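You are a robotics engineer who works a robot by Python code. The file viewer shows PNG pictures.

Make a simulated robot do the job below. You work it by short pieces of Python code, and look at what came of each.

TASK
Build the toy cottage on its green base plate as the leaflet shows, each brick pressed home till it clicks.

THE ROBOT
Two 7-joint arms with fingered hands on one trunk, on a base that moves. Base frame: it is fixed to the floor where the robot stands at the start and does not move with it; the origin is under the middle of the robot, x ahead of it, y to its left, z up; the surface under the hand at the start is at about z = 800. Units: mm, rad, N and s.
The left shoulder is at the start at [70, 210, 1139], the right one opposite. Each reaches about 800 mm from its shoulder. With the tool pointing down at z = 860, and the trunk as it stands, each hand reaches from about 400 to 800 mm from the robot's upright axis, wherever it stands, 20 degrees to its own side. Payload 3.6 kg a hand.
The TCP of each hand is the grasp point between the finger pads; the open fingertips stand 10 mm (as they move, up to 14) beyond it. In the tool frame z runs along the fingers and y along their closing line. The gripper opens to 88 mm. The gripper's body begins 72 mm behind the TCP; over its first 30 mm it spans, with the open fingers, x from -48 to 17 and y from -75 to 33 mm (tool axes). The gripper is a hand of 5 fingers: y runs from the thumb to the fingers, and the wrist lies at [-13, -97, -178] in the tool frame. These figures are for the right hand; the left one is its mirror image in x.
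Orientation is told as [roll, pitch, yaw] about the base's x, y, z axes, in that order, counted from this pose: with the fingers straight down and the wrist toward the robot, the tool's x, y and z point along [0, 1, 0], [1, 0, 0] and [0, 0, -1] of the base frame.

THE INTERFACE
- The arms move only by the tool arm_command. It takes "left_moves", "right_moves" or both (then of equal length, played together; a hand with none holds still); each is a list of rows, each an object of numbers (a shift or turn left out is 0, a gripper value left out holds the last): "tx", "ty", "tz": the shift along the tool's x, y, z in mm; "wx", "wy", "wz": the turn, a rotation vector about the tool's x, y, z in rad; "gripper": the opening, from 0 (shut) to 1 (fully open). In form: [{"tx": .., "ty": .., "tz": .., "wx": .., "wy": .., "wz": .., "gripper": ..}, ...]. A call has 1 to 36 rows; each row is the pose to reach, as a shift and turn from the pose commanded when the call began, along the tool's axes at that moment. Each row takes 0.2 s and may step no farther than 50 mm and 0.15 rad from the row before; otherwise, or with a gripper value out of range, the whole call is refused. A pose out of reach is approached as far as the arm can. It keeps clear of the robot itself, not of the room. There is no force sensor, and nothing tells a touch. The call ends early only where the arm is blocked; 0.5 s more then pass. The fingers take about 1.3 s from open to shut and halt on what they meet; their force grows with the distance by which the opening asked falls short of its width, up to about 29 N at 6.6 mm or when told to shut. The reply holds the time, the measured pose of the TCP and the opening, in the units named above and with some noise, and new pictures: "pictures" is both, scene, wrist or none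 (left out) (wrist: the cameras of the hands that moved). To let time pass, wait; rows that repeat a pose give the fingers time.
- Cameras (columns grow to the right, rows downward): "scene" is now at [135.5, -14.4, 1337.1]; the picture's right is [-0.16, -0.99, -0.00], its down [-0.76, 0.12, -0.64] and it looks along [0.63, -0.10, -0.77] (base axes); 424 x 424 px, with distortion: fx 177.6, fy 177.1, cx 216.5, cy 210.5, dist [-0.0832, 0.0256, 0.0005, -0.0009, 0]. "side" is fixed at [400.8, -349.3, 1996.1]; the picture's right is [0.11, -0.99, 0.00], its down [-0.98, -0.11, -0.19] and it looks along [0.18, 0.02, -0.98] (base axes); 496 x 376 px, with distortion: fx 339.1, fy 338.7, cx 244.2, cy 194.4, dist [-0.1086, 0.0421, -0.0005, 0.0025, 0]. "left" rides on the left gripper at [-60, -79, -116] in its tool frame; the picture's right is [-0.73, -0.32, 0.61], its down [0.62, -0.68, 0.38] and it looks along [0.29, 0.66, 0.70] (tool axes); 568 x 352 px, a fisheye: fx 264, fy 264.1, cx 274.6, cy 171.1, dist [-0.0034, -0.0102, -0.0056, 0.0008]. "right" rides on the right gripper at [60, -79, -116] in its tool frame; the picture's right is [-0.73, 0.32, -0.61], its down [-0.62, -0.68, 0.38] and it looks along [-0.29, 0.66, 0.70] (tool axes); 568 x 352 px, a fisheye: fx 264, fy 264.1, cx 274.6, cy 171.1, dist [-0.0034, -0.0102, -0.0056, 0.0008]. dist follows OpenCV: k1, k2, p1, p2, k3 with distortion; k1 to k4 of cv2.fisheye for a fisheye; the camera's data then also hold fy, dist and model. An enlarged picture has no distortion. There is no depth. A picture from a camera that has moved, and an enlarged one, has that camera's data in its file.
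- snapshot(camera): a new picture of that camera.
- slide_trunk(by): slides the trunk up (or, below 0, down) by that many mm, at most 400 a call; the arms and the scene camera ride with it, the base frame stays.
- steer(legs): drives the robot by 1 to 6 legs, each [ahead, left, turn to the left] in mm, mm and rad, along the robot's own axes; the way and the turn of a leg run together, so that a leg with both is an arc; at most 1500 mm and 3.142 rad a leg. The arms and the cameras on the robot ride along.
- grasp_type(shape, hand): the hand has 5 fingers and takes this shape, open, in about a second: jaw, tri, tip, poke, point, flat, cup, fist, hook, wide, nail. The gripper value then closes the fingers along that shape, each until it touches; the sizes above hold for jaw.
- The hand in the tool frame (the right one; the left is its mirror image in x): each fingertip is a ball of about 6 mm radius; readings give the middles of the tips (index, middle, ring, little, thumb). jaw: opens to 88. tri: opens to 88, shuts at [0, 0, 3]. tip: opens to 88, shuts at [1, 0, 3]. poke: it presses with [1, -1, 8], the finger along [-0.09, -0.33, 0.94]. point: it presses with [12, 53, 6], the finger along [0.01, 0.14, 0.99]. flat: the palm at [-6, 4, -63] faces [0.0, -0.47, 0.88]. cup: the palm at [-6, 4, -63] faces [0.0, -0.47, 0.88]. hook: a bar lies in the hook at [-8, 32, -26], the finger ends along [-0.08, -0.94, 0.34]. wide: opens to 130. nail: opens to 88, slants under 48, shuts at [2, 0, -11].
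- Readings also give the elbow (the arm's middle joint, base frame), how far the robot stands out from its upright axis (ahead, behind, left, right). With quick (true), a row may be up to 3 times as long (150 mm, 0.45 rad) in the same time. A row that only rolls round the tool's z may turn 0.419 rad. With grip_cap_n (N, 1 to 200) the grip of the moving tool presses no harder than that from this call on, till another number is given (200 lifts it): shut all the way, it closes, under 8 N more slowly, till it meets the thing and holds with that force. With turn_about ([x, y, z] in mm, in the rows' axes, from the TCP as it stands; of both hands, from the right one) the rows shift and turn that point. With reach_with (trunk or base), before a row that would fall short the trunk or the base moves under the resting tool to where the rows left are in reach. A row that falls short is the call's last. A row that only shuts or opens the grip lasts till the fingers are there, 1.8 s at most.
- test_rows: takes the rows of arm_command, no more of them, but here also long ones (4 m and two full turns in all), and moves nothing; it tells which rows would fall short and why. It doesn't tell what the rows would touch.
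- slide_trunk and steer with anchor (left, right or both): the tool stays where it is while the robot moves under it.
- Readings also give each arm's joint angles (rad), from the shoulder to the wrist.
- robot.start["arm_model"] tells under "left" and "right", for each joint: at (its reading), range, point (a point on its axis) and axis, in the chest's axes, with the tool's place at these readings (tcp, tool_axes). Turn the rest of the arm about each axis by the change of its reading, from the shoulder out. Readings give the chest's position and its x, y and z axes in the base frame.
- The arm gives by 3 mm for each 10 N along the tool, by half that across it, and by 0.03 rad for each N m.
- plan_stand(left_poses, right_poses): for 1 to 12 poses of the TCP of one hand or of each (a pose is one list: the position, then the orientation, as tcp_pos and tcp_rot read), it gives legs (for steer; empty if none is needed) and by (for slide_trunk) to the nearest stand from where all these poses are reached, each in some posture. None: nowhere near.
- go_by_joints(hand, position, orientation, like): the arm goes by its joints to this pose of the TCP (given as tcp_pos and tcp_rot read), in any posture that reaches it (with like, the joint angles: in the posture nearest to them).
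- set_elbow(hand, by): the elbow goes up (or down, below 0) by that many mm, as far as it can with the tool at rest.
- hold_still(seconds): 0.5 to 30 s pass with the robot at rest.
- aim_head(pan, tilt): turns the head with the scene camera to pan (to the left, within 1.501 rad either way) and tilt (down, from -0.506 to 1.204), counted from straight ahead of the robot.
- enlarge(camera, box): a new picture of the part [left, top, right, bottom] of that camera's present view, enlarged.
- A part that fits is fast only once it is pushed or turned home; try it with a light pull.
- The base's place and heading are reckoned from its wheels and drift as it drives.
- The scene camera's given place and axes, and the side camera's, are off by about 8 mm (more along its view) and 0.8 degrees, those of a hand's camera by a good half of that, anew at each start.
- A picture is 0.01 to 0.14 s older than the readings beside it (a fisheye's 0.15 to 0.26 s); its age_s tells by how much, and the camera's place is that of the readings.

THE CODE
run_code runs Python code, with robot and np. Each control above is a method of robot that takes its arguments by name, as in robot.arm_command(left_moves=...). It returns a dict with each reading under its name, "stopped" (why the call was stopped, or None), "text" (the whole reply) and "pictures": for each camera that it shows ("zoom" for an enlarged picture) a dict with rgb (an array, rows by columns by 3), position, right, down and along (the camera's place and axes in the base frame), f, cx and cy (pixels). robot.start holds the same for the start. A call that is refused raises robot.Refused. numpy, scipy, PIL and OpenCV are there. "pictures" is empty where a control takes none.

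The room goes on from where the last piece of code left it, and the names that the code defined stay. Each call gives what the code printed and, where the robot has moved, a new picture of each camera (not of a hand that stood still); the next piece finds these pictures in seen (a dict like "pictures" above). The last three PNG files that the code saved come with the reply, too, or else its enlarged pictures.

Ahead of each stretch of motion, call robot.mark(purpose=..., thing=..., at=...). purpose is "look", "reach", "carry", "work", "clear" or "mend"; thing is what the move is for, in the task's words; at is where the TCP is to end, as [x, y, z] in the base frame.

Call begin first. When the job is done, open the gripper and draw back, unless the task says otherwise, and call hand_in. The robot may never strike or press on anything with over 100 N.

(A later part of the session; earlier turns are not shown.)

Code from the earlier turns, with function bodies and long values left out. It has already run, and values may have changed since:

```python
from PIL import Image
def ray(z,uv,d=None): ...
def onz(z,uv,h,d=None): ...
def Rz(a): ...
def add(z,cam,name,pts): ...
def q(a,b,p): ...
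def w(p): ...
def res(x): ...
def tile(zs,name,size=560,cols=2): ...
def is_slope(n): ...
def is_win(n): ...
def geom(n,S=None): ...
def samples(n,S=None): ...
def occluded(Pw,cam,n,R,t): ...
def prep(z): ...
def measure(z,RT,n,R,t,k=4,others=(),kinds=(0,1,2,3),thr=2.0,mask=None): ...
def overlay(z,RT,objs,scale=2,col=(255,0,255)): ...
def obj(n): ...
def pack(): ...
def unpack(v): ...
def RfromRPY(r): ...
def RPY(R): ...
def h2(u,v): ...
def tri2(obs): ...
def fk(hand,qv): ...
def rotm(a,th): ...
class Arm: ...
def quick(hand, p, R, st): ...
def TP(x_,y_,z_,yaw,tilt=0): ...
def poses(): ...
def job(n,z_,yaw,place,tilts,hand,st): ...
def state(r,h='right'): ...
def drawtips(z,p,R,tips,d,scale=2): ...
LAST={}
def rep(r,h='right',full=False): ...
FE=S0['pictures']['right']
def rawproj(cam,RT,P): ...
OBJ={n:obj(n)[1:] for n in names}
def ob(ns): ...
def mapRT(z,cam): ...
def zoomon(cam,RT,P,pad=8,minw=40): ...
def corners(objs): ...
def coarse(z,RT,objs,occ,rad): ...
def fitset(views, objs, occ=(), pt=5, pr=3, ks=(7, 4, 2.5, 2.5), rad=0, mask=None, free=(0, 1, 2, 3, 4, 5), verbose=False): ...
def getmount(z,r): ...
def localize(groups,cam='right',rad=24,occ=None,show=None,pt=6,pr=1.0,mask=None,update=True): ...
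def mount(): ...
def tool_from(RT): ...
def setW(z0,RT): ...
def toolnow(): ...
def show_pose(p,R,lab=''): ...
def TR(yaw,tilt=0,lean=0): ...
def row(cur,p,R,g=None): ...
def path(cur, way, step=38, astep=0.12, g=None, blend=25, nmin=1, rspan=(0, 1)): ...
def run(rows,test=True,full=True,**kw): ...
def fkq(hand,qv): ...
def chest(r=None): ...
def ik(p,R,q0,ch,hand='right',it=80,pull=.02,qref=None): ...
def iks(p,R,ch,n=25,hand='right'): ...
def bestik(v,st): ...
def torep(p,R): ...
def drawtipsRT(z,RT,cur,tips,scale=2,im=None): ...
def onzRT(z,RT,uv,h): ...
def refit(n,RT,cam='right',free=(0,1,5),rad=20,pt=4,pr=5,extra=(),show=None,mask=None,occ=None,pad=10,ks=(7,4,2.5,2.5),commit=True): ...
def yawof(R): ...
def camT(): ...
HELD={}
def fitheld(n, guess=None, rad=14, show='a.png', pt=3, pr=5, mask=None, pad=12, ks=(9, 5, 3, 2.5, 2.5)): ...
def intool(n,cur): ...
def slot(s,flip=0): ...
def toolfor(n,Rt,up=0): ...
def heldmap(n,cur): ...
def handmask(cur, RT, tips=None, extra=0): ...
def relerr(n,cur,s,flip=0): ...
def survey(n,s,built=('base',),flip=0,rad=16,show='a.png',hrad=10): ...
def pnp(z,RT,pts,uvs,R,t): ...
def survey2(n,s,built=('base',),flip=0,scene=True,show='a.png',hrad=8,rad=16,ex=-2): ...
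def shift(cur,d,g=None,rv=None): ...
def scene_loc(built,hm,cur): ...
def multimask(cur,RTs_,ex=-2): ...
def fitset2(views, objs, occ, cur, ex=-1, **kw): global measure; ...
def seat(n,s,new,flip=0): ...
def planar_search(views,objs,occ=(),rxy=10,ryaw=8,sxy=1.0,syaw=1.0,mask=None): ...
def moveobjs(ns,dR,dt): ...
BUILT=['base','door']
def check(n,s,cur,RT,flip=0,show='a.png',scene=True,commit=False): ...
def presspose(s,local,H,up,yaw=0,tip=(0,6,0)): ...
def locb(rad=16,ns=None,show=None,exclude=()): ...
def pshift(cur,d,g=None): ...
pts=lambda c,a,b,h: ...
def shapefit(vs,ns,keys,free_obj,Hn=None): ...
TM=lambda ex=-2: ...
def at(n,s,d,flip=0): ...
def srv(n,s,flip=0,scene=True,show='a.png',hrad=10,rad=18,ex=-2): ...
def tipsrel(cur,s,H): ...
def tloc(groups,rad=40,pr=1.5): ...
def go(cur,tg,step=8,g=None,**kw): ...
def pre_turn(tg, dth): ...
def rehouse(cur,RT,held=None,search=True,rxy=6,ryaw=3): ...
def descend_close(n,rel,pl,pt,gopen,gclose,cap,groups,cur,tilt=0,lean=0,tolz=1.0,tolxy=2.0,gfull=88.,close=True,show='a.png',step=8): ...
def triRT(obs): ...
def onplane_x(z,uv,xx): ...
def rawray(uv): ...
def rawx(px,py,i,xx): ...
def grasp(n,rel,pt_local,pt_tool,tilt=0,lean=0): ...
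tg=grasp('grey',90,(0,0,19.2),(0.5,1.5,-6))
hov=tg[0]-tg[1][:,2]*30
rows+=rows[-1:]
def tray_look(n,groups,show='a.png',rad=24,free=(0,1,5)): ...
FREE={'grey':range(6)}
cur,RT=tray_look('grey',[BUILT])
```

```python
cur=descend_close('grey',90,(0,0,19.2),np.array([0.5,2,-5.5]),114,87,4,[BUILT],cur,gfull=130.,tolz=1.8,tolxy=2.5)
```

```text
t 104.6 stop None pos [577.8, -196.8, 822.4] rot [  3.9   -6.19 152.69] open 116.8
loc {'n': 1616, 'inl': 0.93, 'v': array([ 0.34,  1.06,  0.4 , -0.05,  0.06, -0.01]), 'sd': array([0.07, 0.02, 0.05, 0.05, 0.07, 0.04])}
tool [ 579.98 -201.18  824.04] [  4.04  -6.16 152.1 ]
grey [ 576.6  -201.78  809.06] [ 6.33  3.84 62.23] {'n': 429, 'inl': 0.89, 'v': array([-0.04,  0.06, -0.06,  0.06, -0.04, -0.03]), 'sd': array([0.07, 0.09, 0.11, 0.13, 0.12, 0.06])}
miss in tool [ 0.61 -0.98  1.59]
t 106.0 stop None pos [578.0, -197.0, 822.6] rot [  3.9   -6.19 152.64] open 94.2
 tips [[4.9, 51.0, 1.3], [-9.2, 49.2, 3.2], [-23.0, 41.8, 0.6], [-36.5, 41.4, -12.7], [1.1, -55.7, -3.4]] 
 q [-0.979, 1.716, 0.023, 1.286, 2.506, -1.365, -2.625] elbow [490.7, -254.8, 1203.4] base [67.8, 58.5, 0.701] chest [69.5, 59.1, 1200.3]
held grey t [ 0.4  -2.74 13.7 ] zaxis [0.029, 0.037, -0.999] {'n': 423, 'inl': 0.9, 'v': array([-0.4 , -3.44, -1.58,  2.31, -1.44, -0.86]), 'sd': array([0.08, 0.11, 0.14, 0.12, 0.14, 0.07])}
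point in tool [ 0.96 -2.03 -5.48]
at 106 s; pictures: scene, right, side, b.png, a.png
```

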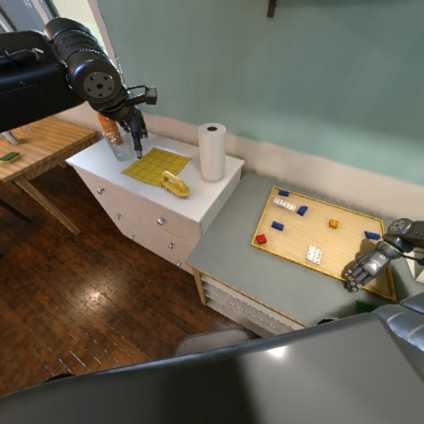

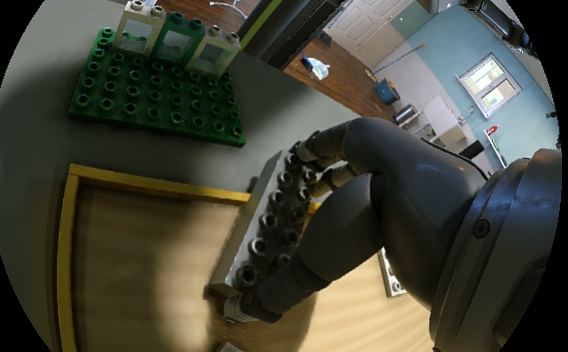

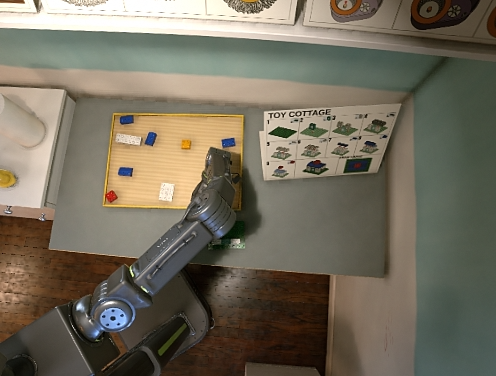

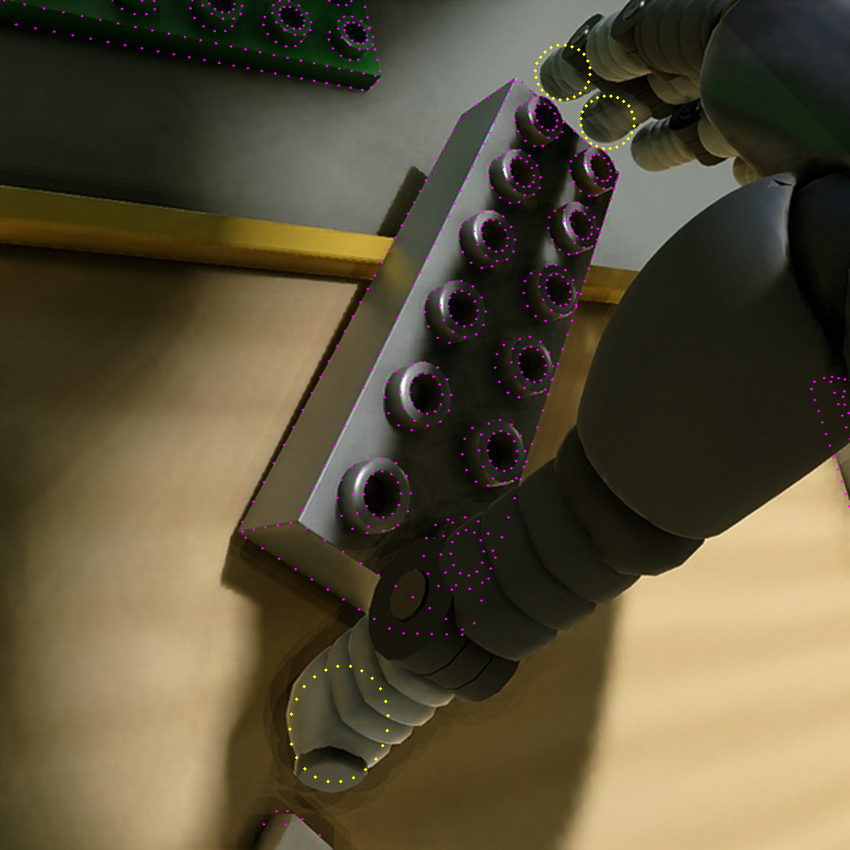

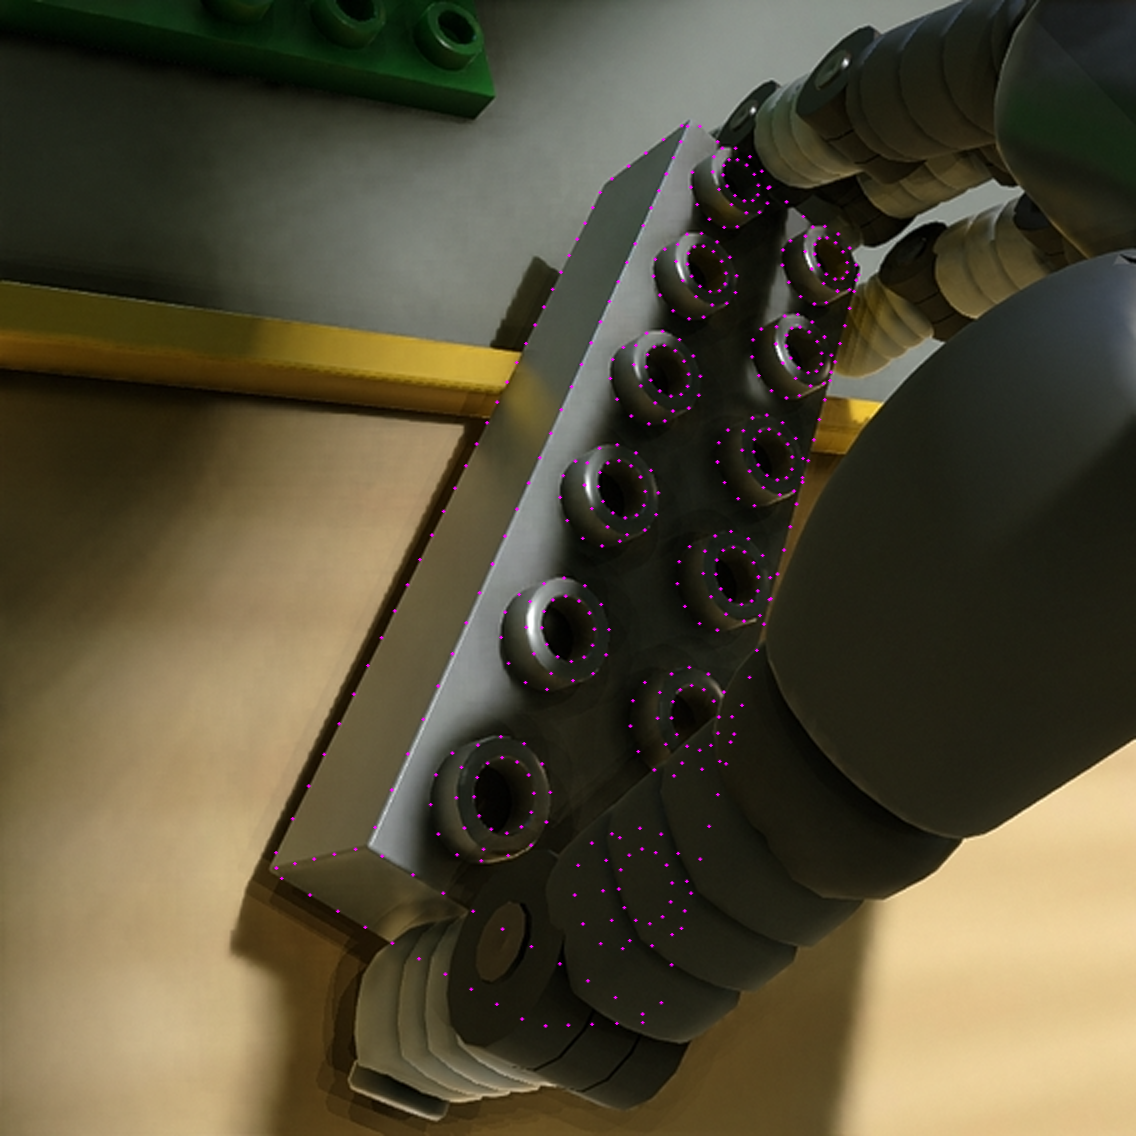

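```python
def ends(n,h=19.2,L=47.7): R,t=HELD[n]; print('ends in tool',(t+R@[0,L,h]).round(2),(t+R@[0,-L,h]).round(2))
ends('grey'); cur=toolnow()
r=run([shift(cur,[0,0,d]) for d in(4,9,14,14)],test=False)
zh=fitheld('grey',rad=16,mask=TM(),show='a.png'); ends('grey')
```

```text
ends in tool [ 1.41 45.64 -3.71] [  0.5  -49.69  -7.26]
t 107.2 stop None pos [578.1, -198.3, 836.0] rot [  3.9   -6.19 152.64] open 93.9
 tips [[4.9, 51.0, 1.3], [-9.2, 49.2, 3.2], [-23.0, 41.8, 0.6], [-36.5, 41.4, -12.7], [1.1, -55.7, -3.4]] 
 q [-0.77, 1.71, -0.155, 1.312, 2.487, -1.382, -2.606] elbow [486.4, -262.2, 1210.4] base [67.7, 58.5, 0.701] chest [69.0, 58.5, 1203.8]
held grey t [ 0.6  -2.73 13.84] zaxis [0.031, 0.046, -0.998] {'n': 423, 'inl': 0.9, 'v': array([ 0.22,  0.09,  0.15,  0.49, -0.16,  0.62]), 'sd': array([0.08, 0.11, 0.15, 0.12, 0.14, 0.07])}
ends in tool [ 1.14 45.8  -3.14] [  1.26 -49.5   -7.52]
at 107 s; pictures: scene, right, side, a.png
```

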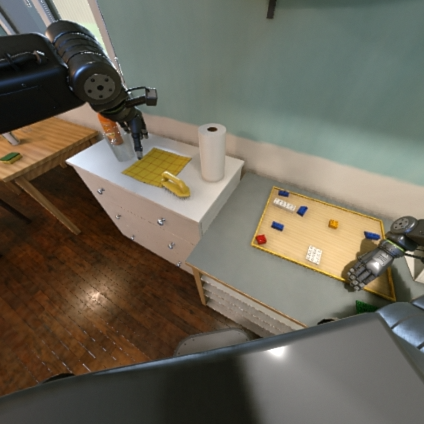

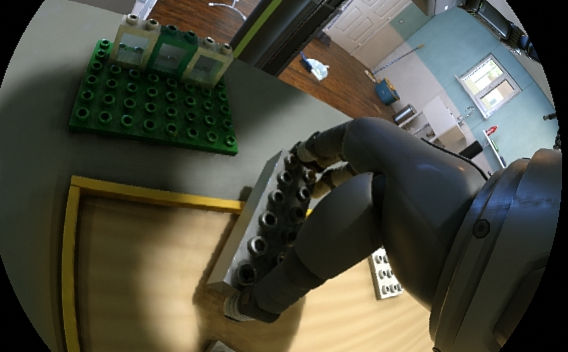

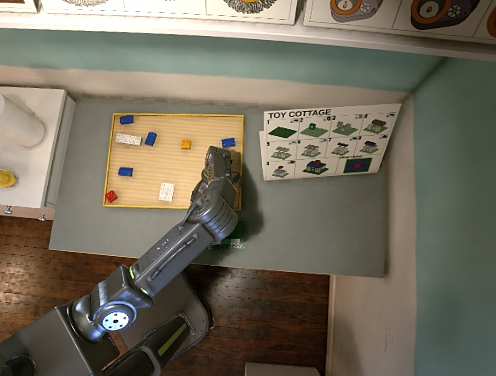

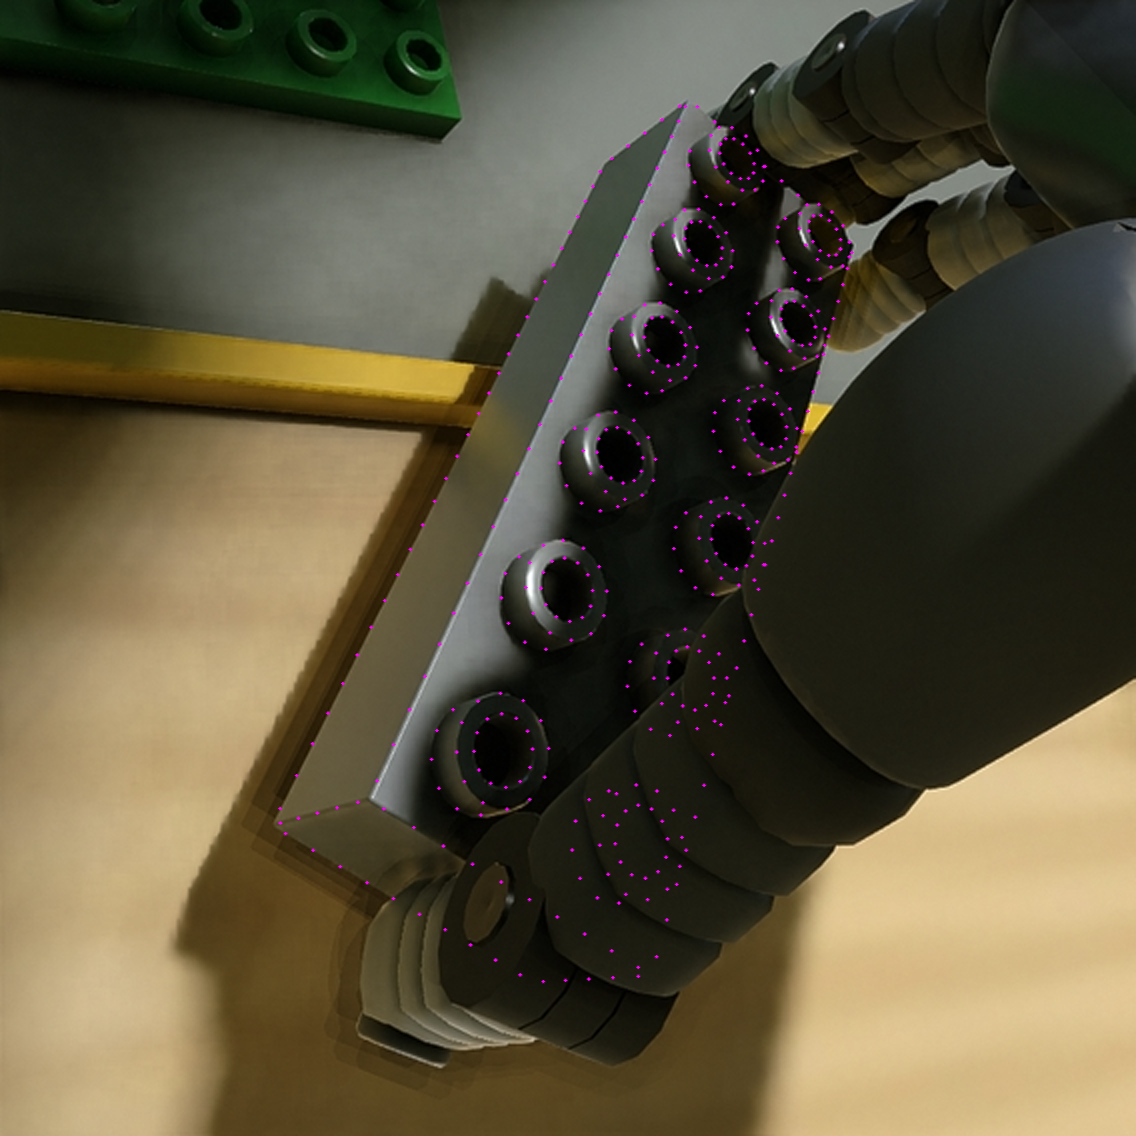

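```python
cur=toolnow(); del OBJ['grey']; FREE={}
tg=at('grey','grey',(2,0,11)); show_pose(*tg)
robot.mark(purpose='carry',thing='grey 2x6 brick',at=at('grey','grey',(0,0,0))[0].tolist())
rows=path(cur,[cur[0]+[-6,-6,10],tg[0]+[22,12,12],tg],step=22,astep=.125,blend=20,rspan=(0,.8)); rows+=rows[-1:]
t=robot.test_rows(right_moves=rows)['text']; print(len(rows),t[:300])
if t.startswith('every'):
    r=run(rows,test=False)
    cur,RT=srv('grey','grey',scene=False,rad=24,hrad=16); ends('grey')
```

```text
[ 493.19 -270.44  827.92] [ 1.8  -2.63 98.64]
13 every row is in reach
right fingertips at the last pose, as now bent (base frame): [[477.0, -216.0, 831.0], [491.0, -216.0, 828.0], [506.0, -221.0, 830.0], [520.0, -219.0, 843.0], [498.0, -321.0, 829.0]]
t 110.8 stop None pos [490.0, -267.1, 830.0] rot [ 2.06 -2.64 99.29] open 93.9
 tips [[4.9, 51.0, 1.3], [-9.2, 49.2, 3.2], [-23.0, 41.8, 0.6], [-36.5, 41.4, -12.7], [-0.3, -54.7, -2.5]] 
 q [1.061, 2.023, -2.133, 1.614, 2.801, -0.935, -2.375] elbow [359.4, -348.6, 1243.8] base [67.7, 58.5, 0.701] chest [69.0, 57.9, 1202.9]
loc 1696 0.89 [ 2.14  0.06 -0.66 -0.11  0.09 -0.05]
tool [ 489.32 -270.77  831.2 ] [ 1.95 -2.68 98.85]
held [ 0.46 -2.56 13.95] [0.037, 0.046, -0.998] 416 0.92 [0.05 0.13 0.14 0.11 0.14 0.06]
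ERR vs slot grey xyz [-1.78  0.46 14.17] rot [ 0.03 -0.2   0.63]
ends in tool [ 1.46 45.98 -3.  ] [  0.9  -49.31  -7.44]
at 111 s; pictures: scene, right, side, a.png
```

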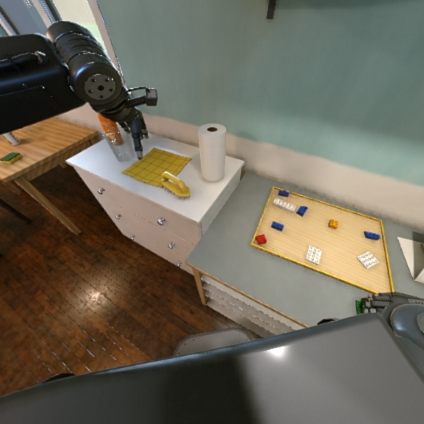

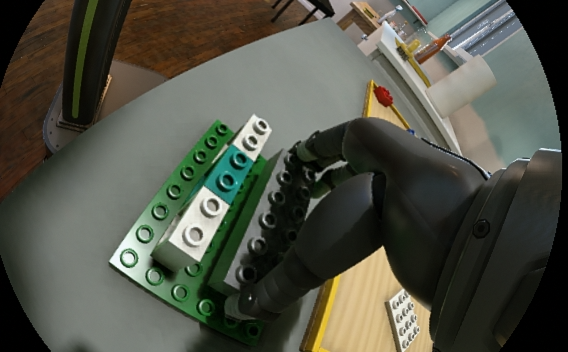

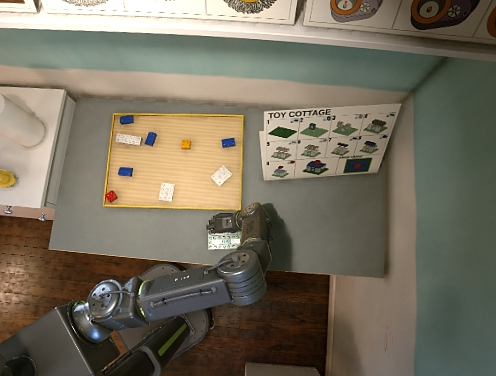

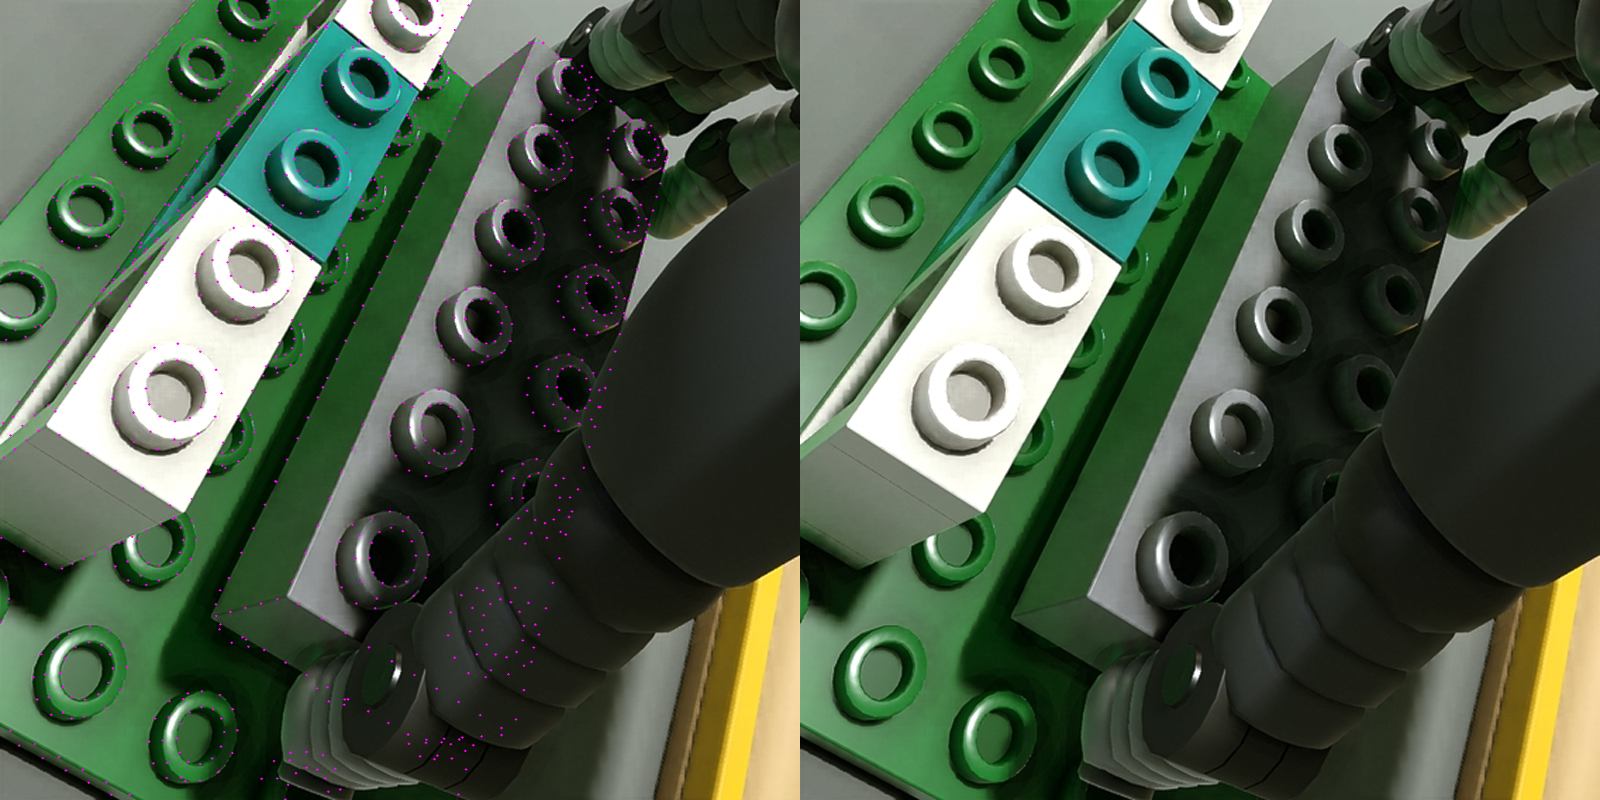

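```python
def align(n,s,cur,z=5.6,tol=.35,tyaw=.35,nmax=4,off=(0,0),scene=False,flip=0,show='a.png',hrad=8):
    for i in range(nmax):
        r=go(cur,at(n,s,(off[0],off[1],z),flip),step=5)
        cur,RT=srv(n,s,flip,scene=scene,show=show,hrad=hrad); e,a=LAST['err']
        if np.hypot(e[0]-off[0],e[1]-off[1])<tol and abs(a[2])<tyaw and e[2]<z+2: break
    return cur,RT
cur,RT=align('grey','grey',cur,z=6,nmax=2)
```

```text
t 111.9 stop None pos [490.8, -265.8, 821.1] rot [ 2.18 -2.69 98.49] open 94.3
loc 1584 0.88 [-0.25 -1.41  0.21 -0.04  0.03 -0.03]
tool [ 490.33 -269.82  822.61] [ 2.1  -2.76 97.98]
held [ 0.59 -2.63 14.01] [0.031, 0.047, -0.998] 417 0.93 [0.06 0.13 0.14 0.12 0.15 0.06]
ERR vs slot grey xyz [-0.83  1.2   5.53] rot [ 0.08  0.33 -0.3 ]
t 112.7 stop None pos [492.2, -267.0, 820.2] rot [ 2.12 -2.64 98.55] open 94.3
loc 1601 0.88 [ 0.84  1.47 -0.18 -0.02  0.01 -0.01]
tool [ 491.02 -270.47  821.91] [ 2.13 -2.74 97.99]
held [ 0.78 -2.68 14.12] [0.025, 0.047, -0.999] 418 0.91 [0.06 0.13 0.14 0.12 0.15 0.06]
ERR vs slot grey xyz [-0.45  0.41  4.73] rot [ 0.04  0.7  -0.41]
at 113 s; pictures: scene, right, side, a.png
```

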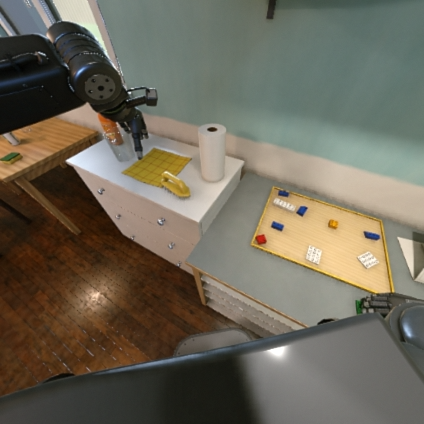

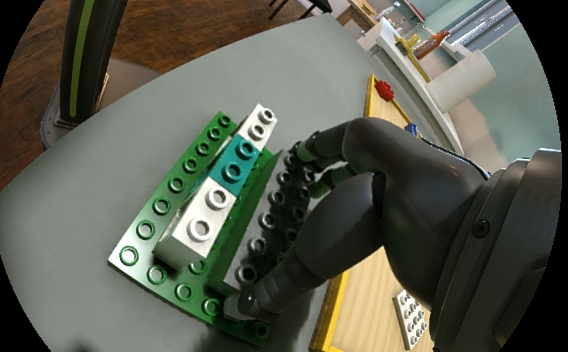

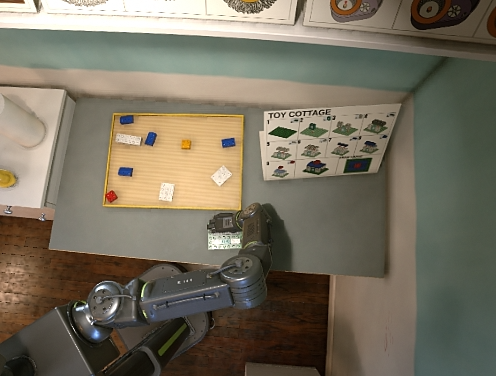

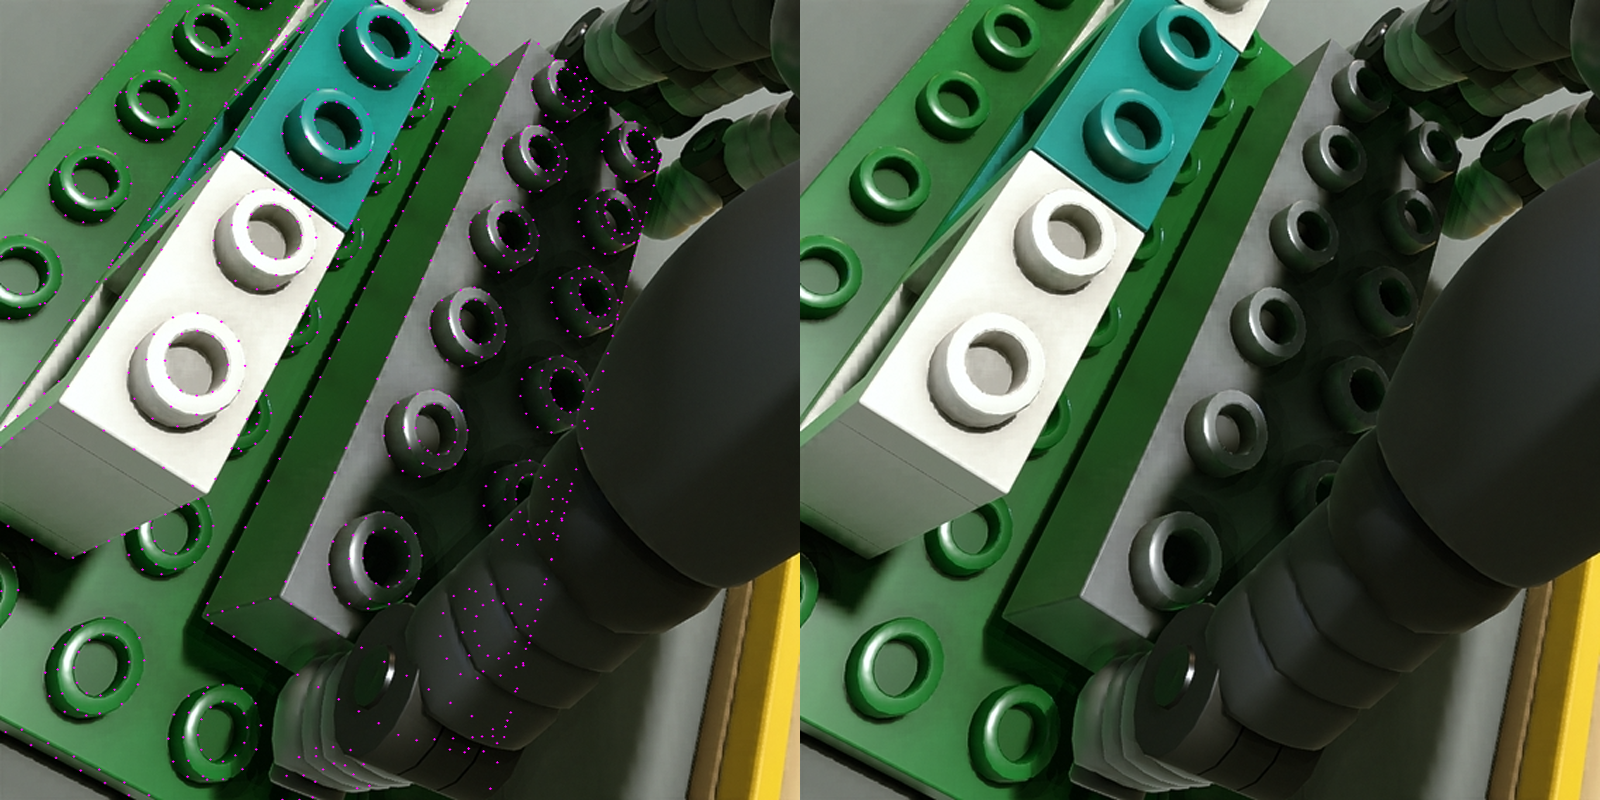

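```python
robot.mark(purpose='work',thing='grey 2x6 brick',at=at('grey','grey',(0,0,0))[0].tolist())
rows=[row(cur,*at('grey','grey',(0.05,-0.05,u))) for u in(4.9,4.9,3.5,2,2)]
r=run(rows,test=False,full=False)
cur,RT=srv('grey','grey',scene=False,hrad=8)
```

```text
t 113.9 stop None pos [493.0, -265.8, 820.1] rot [ 1.15 -2.69 98.95] open 94.3
loc 1569 0.87 [ 0.21  0.26  0.17  0.11 -0.07 -0.02]
tool [ 492.65 -270.66  820.76] [ 1.08 -2.75 98.47]
held [ 0.73 -2.65 13.7 ] [0.015, 0.045, -0.999] 411 0.9 [0.06 0.14 0.15 0.12 0.15 0.07]
ERR vs slot grey xyz [ 1.47 -0.03  3.98] rot [ 0.17  0.25 -0.17]
at 114 s; pictures: scene, side, a.png
```

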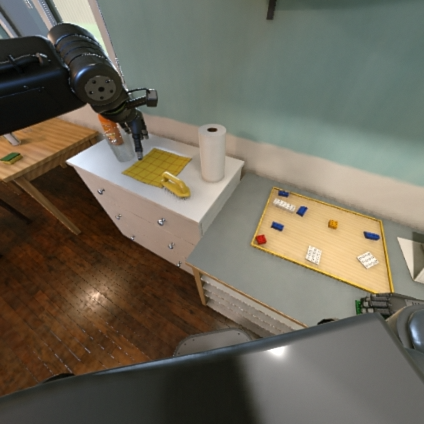

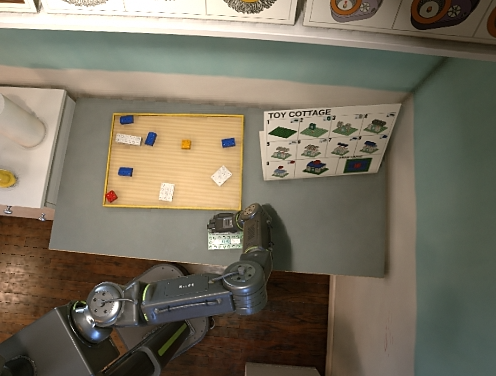

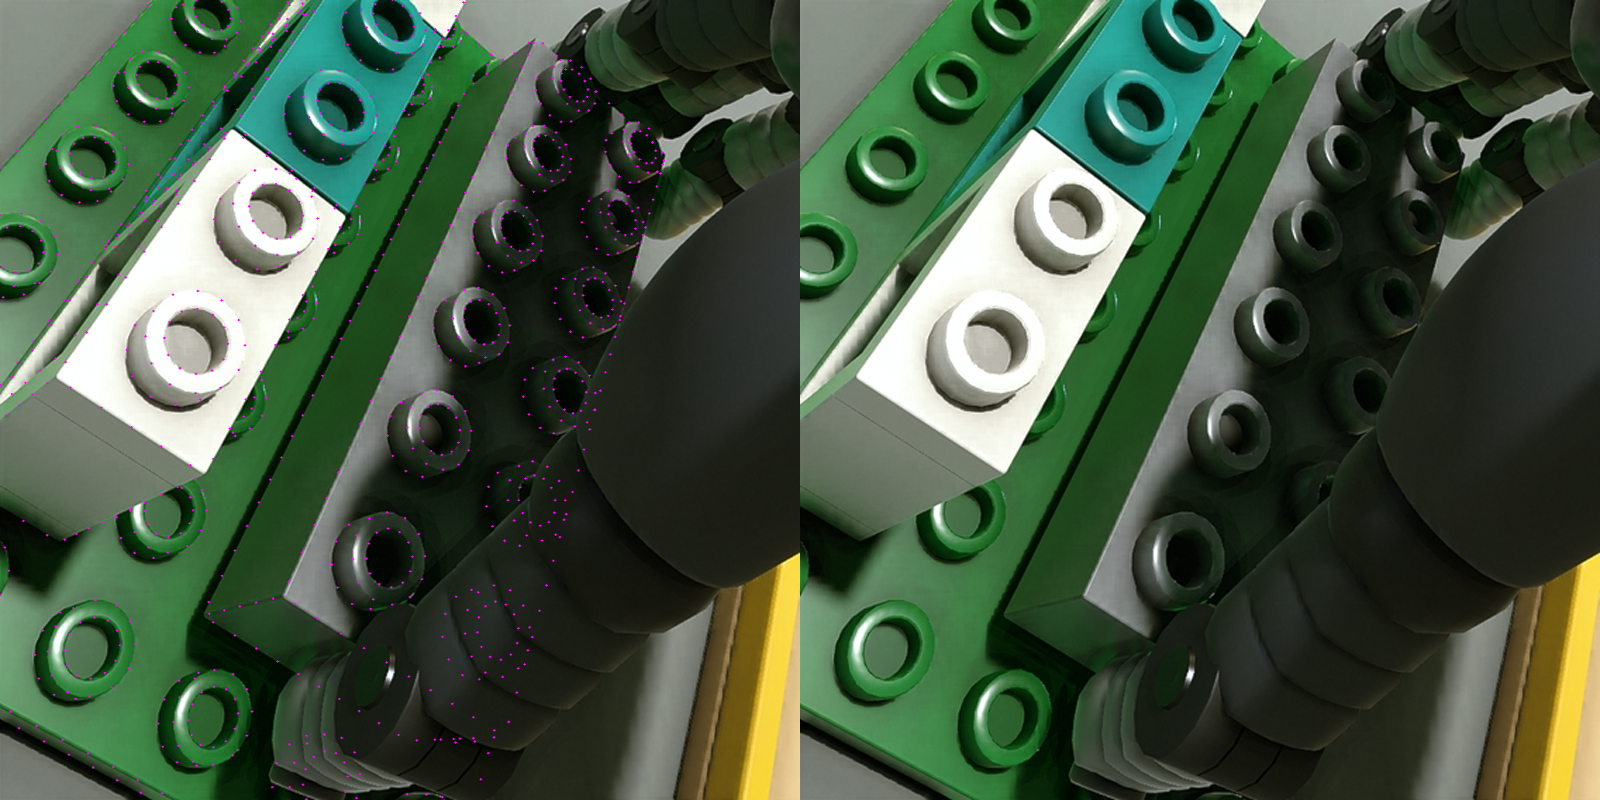

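```python
r=run([pshift(cur,[-.5,0,1]),pshift(cur,[-1.1,0,1]),pshift(cur,[-1.6,0,1]),pshift(cur,[-1.6,0,1])],test=False,full=False)
cur,RT=srv('grey','grey',scene=False,hrad=8)
```

```text
t 114.8 stop None pos [491.1, -267.7, 820.4] rot [ 1.15 -2.58 99.01] open 94.4
loc 1560 0.87 [-1.57 -0.25  0.4   0.1   0.07 -0.07]
tool [ 492.42 -271.31  821.17] [ 1.09 -2.74 98.62]
held [ 0.78 -2.57 13.75] [0.023, 0.05, -0.998] 414 0.9 [0.06 0.13 0.14 0.12 0.15 0.07]
ERR vs slot grey xyz [ 1.1  -0.55  4.34] rot [-0.12 -0.23 -0.03]
at 115 s; pictures: scene, side, a.png
```

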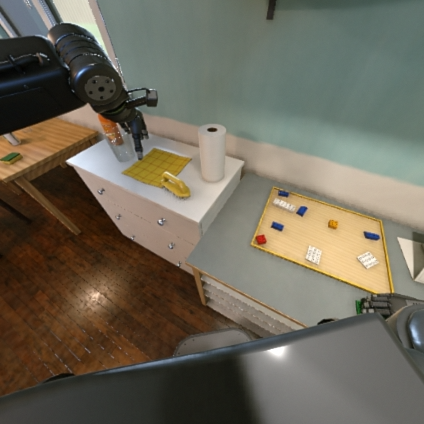

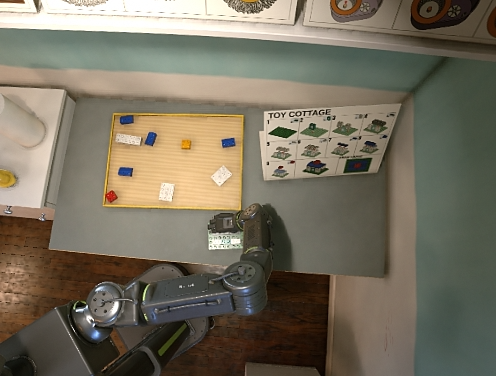

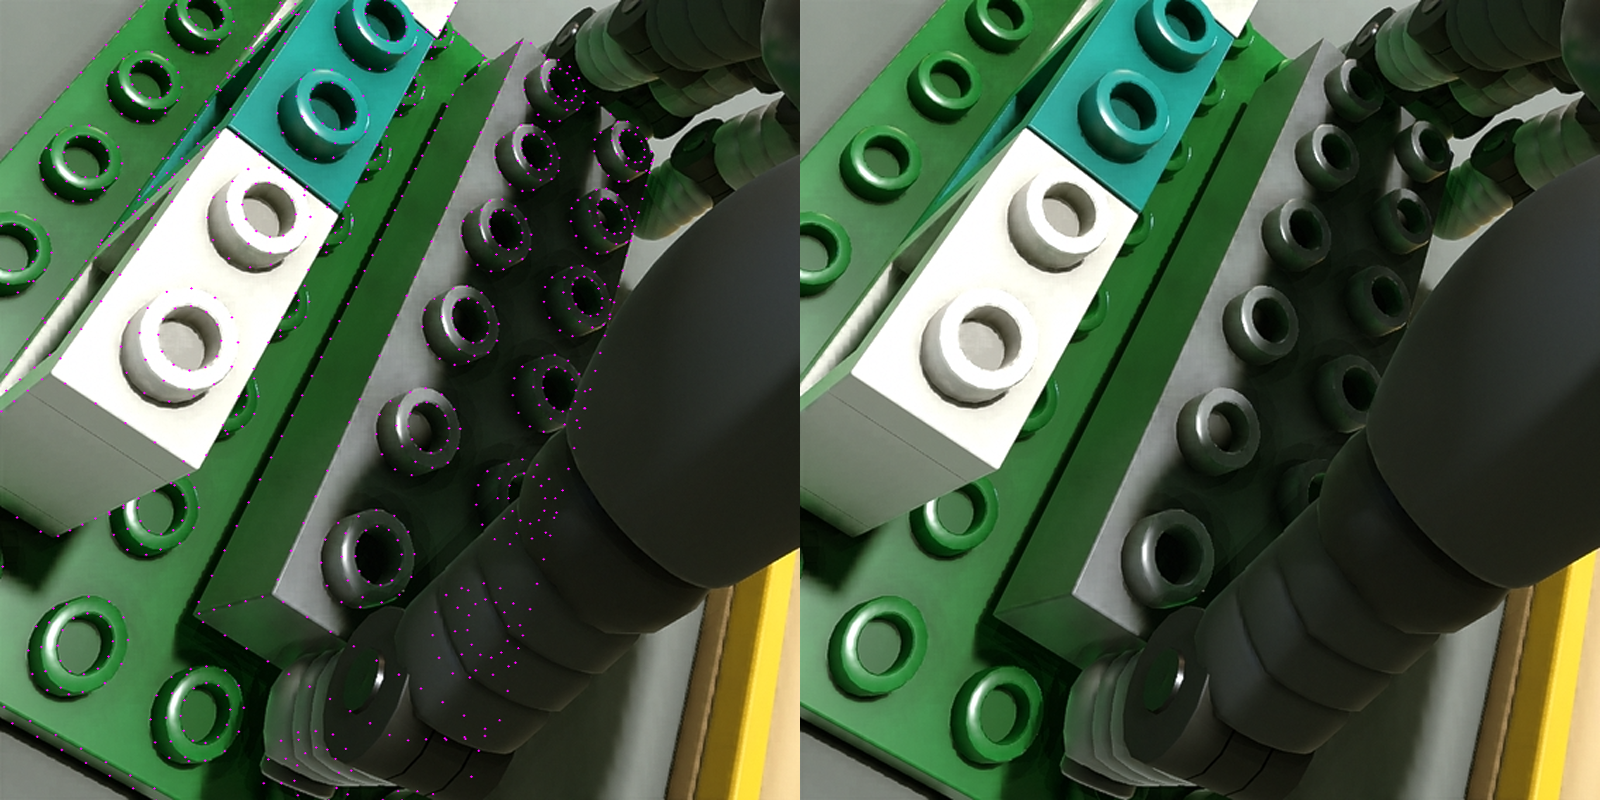

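```python
r=run([pshift(cur,[0,0,1.8]),pshift(cur,[-1.1,.5,1.8]),pshift(cur,[-1.1,.5,1.8])],test=False,full=False)
cur,RT=srv('grey','grey',scene=False,hrad=8)
```

```text
t 115.6 stop None pos [491.6, -267.0, 821.7] rot [ 1.03 -2.52 99.06] open 94.4
loc 1566 0.88 [-0.27 -0.01 -0.55 -0.24 -0.02 -0.08]
tool [ 491.52 -270.96  822.54] [ 1.1  -2.65 98.63]
held [ 0.85 -2.76 13.8 ] [0.025, 0.053, -0.998] 419 0.91 [0.06 0.13 0.14 0.11 0.15 0.07]
ERR vs slot grey xyz [ 0.19 -0.28  5.64] rot [-0.42 -0.31  0.04]
at 116 s; pictures: scene, side, a.png
```

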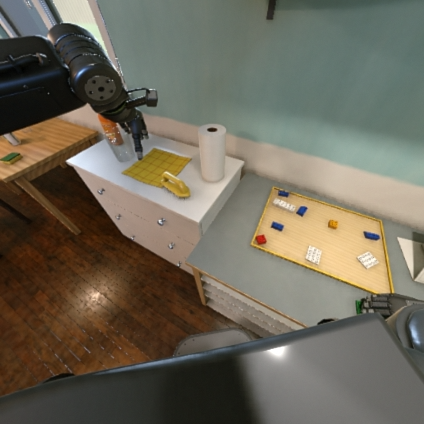

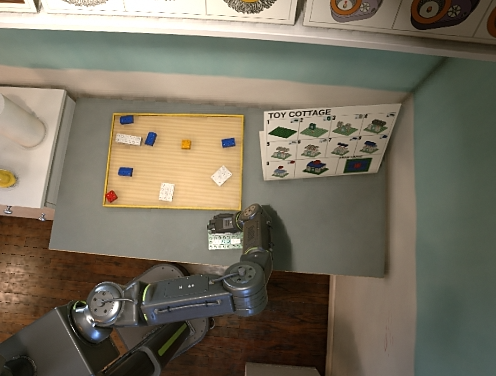

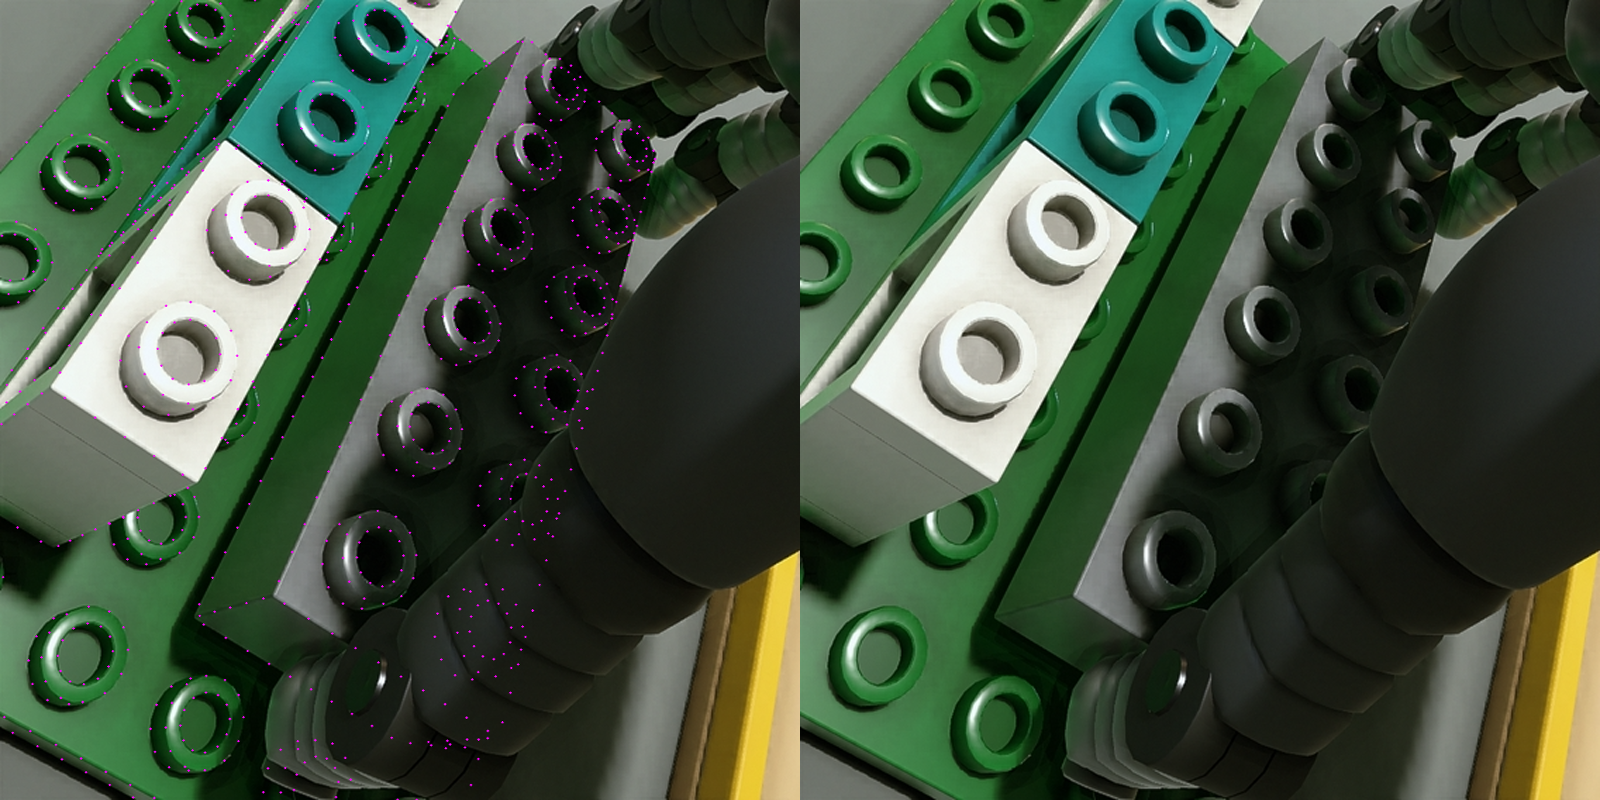

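```python
r=run([pshift(cur,[-.15,.2,-d]) for d in(1.5,3,4.5,4.5)],test=False,full=False)
cur,RT=srv('grey','grey',scene=False,hrad=8); ends('grey')
```

```text
t 116.5 stop None pos [489.9, -268.3, 820.0] rot [ 1.03 -2.58 99.01] open 93.8
loc 1546 0.88 [ 0.94 -1.52  1.13 -0.06 -0.09 -0.02]
tool [ 490.36 -270.07  820.75] [ 1.03 -2.74 98.61]
held [ 0.32 -2.64 13.51] [0.029, 0.047, -0.998] 416 0.91 [0.06 0.13 0.14 0.12 0.15 0.07]
ERR vs slot grey xyz [-0.28  0.9   4.14] rot [ 0.06 -0.65  0.51]
ends in tool [ 1.3  45.9  -3.42] [  0.47 -49.39  -7.9 ]
at 116 s; pictures: scene, side, a.png
```

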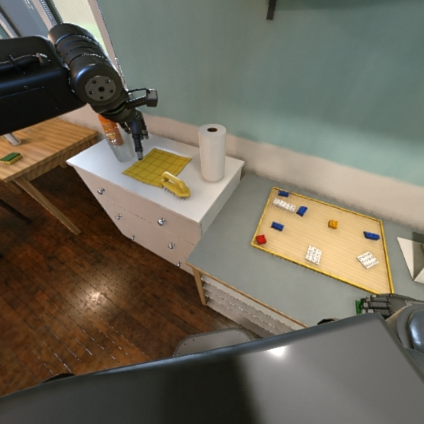

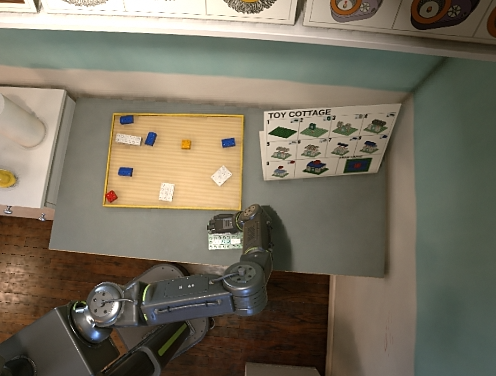

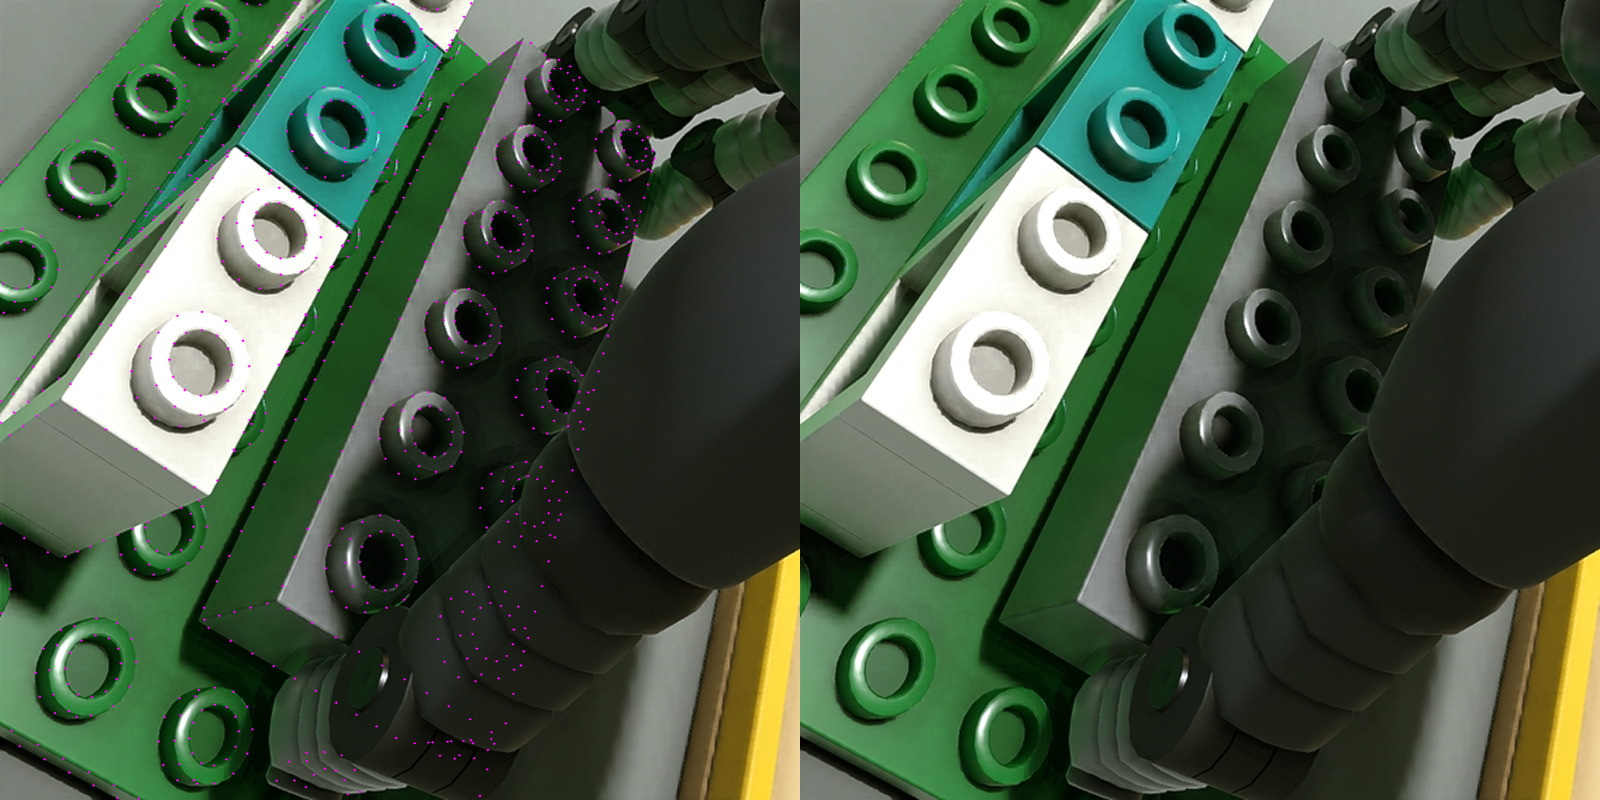

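```python
r=run([pshift(cur,[.1,-.5,1]),pshift(cur,[.2,-1.1,1.2]),pshift(cur,[.3,-1.7,1.2]),pshift(cur,[.3,-2,1.2]),pshift(cur,[.3,-2,1.2])],test=False,full=False)
cur,RT=srv('grey','grey',scene=False,hrad=8); ends('grey')
```

```text
t 117.7 stop None pos [489.3, -268.9, 819.3] rot [ 1.03 -2.58 99.12] open 94.2
loc 1531 0.88 [-0.81 -0.29 -0.36  0.16  0.1   0.3 ]
tool [ 491.01 -271.59  820.03] [ 1.03 -2.69 98.49]
held [ 0.28 -1.8  13.47] [0.031, 0.044, -0.999] 417 0.9 [0.06 0.13 0.14 0.12 0.15 0.07]
ERR vs slot grey xyz [0.17 0.13 3.51] rot [ 0.16 -0.77  0.04]
ends in tool [ 1.02 46.7  -3.59] [  0.75 -48.61  -7.81]
at 118 s; pictures: scene, side, a.png
```

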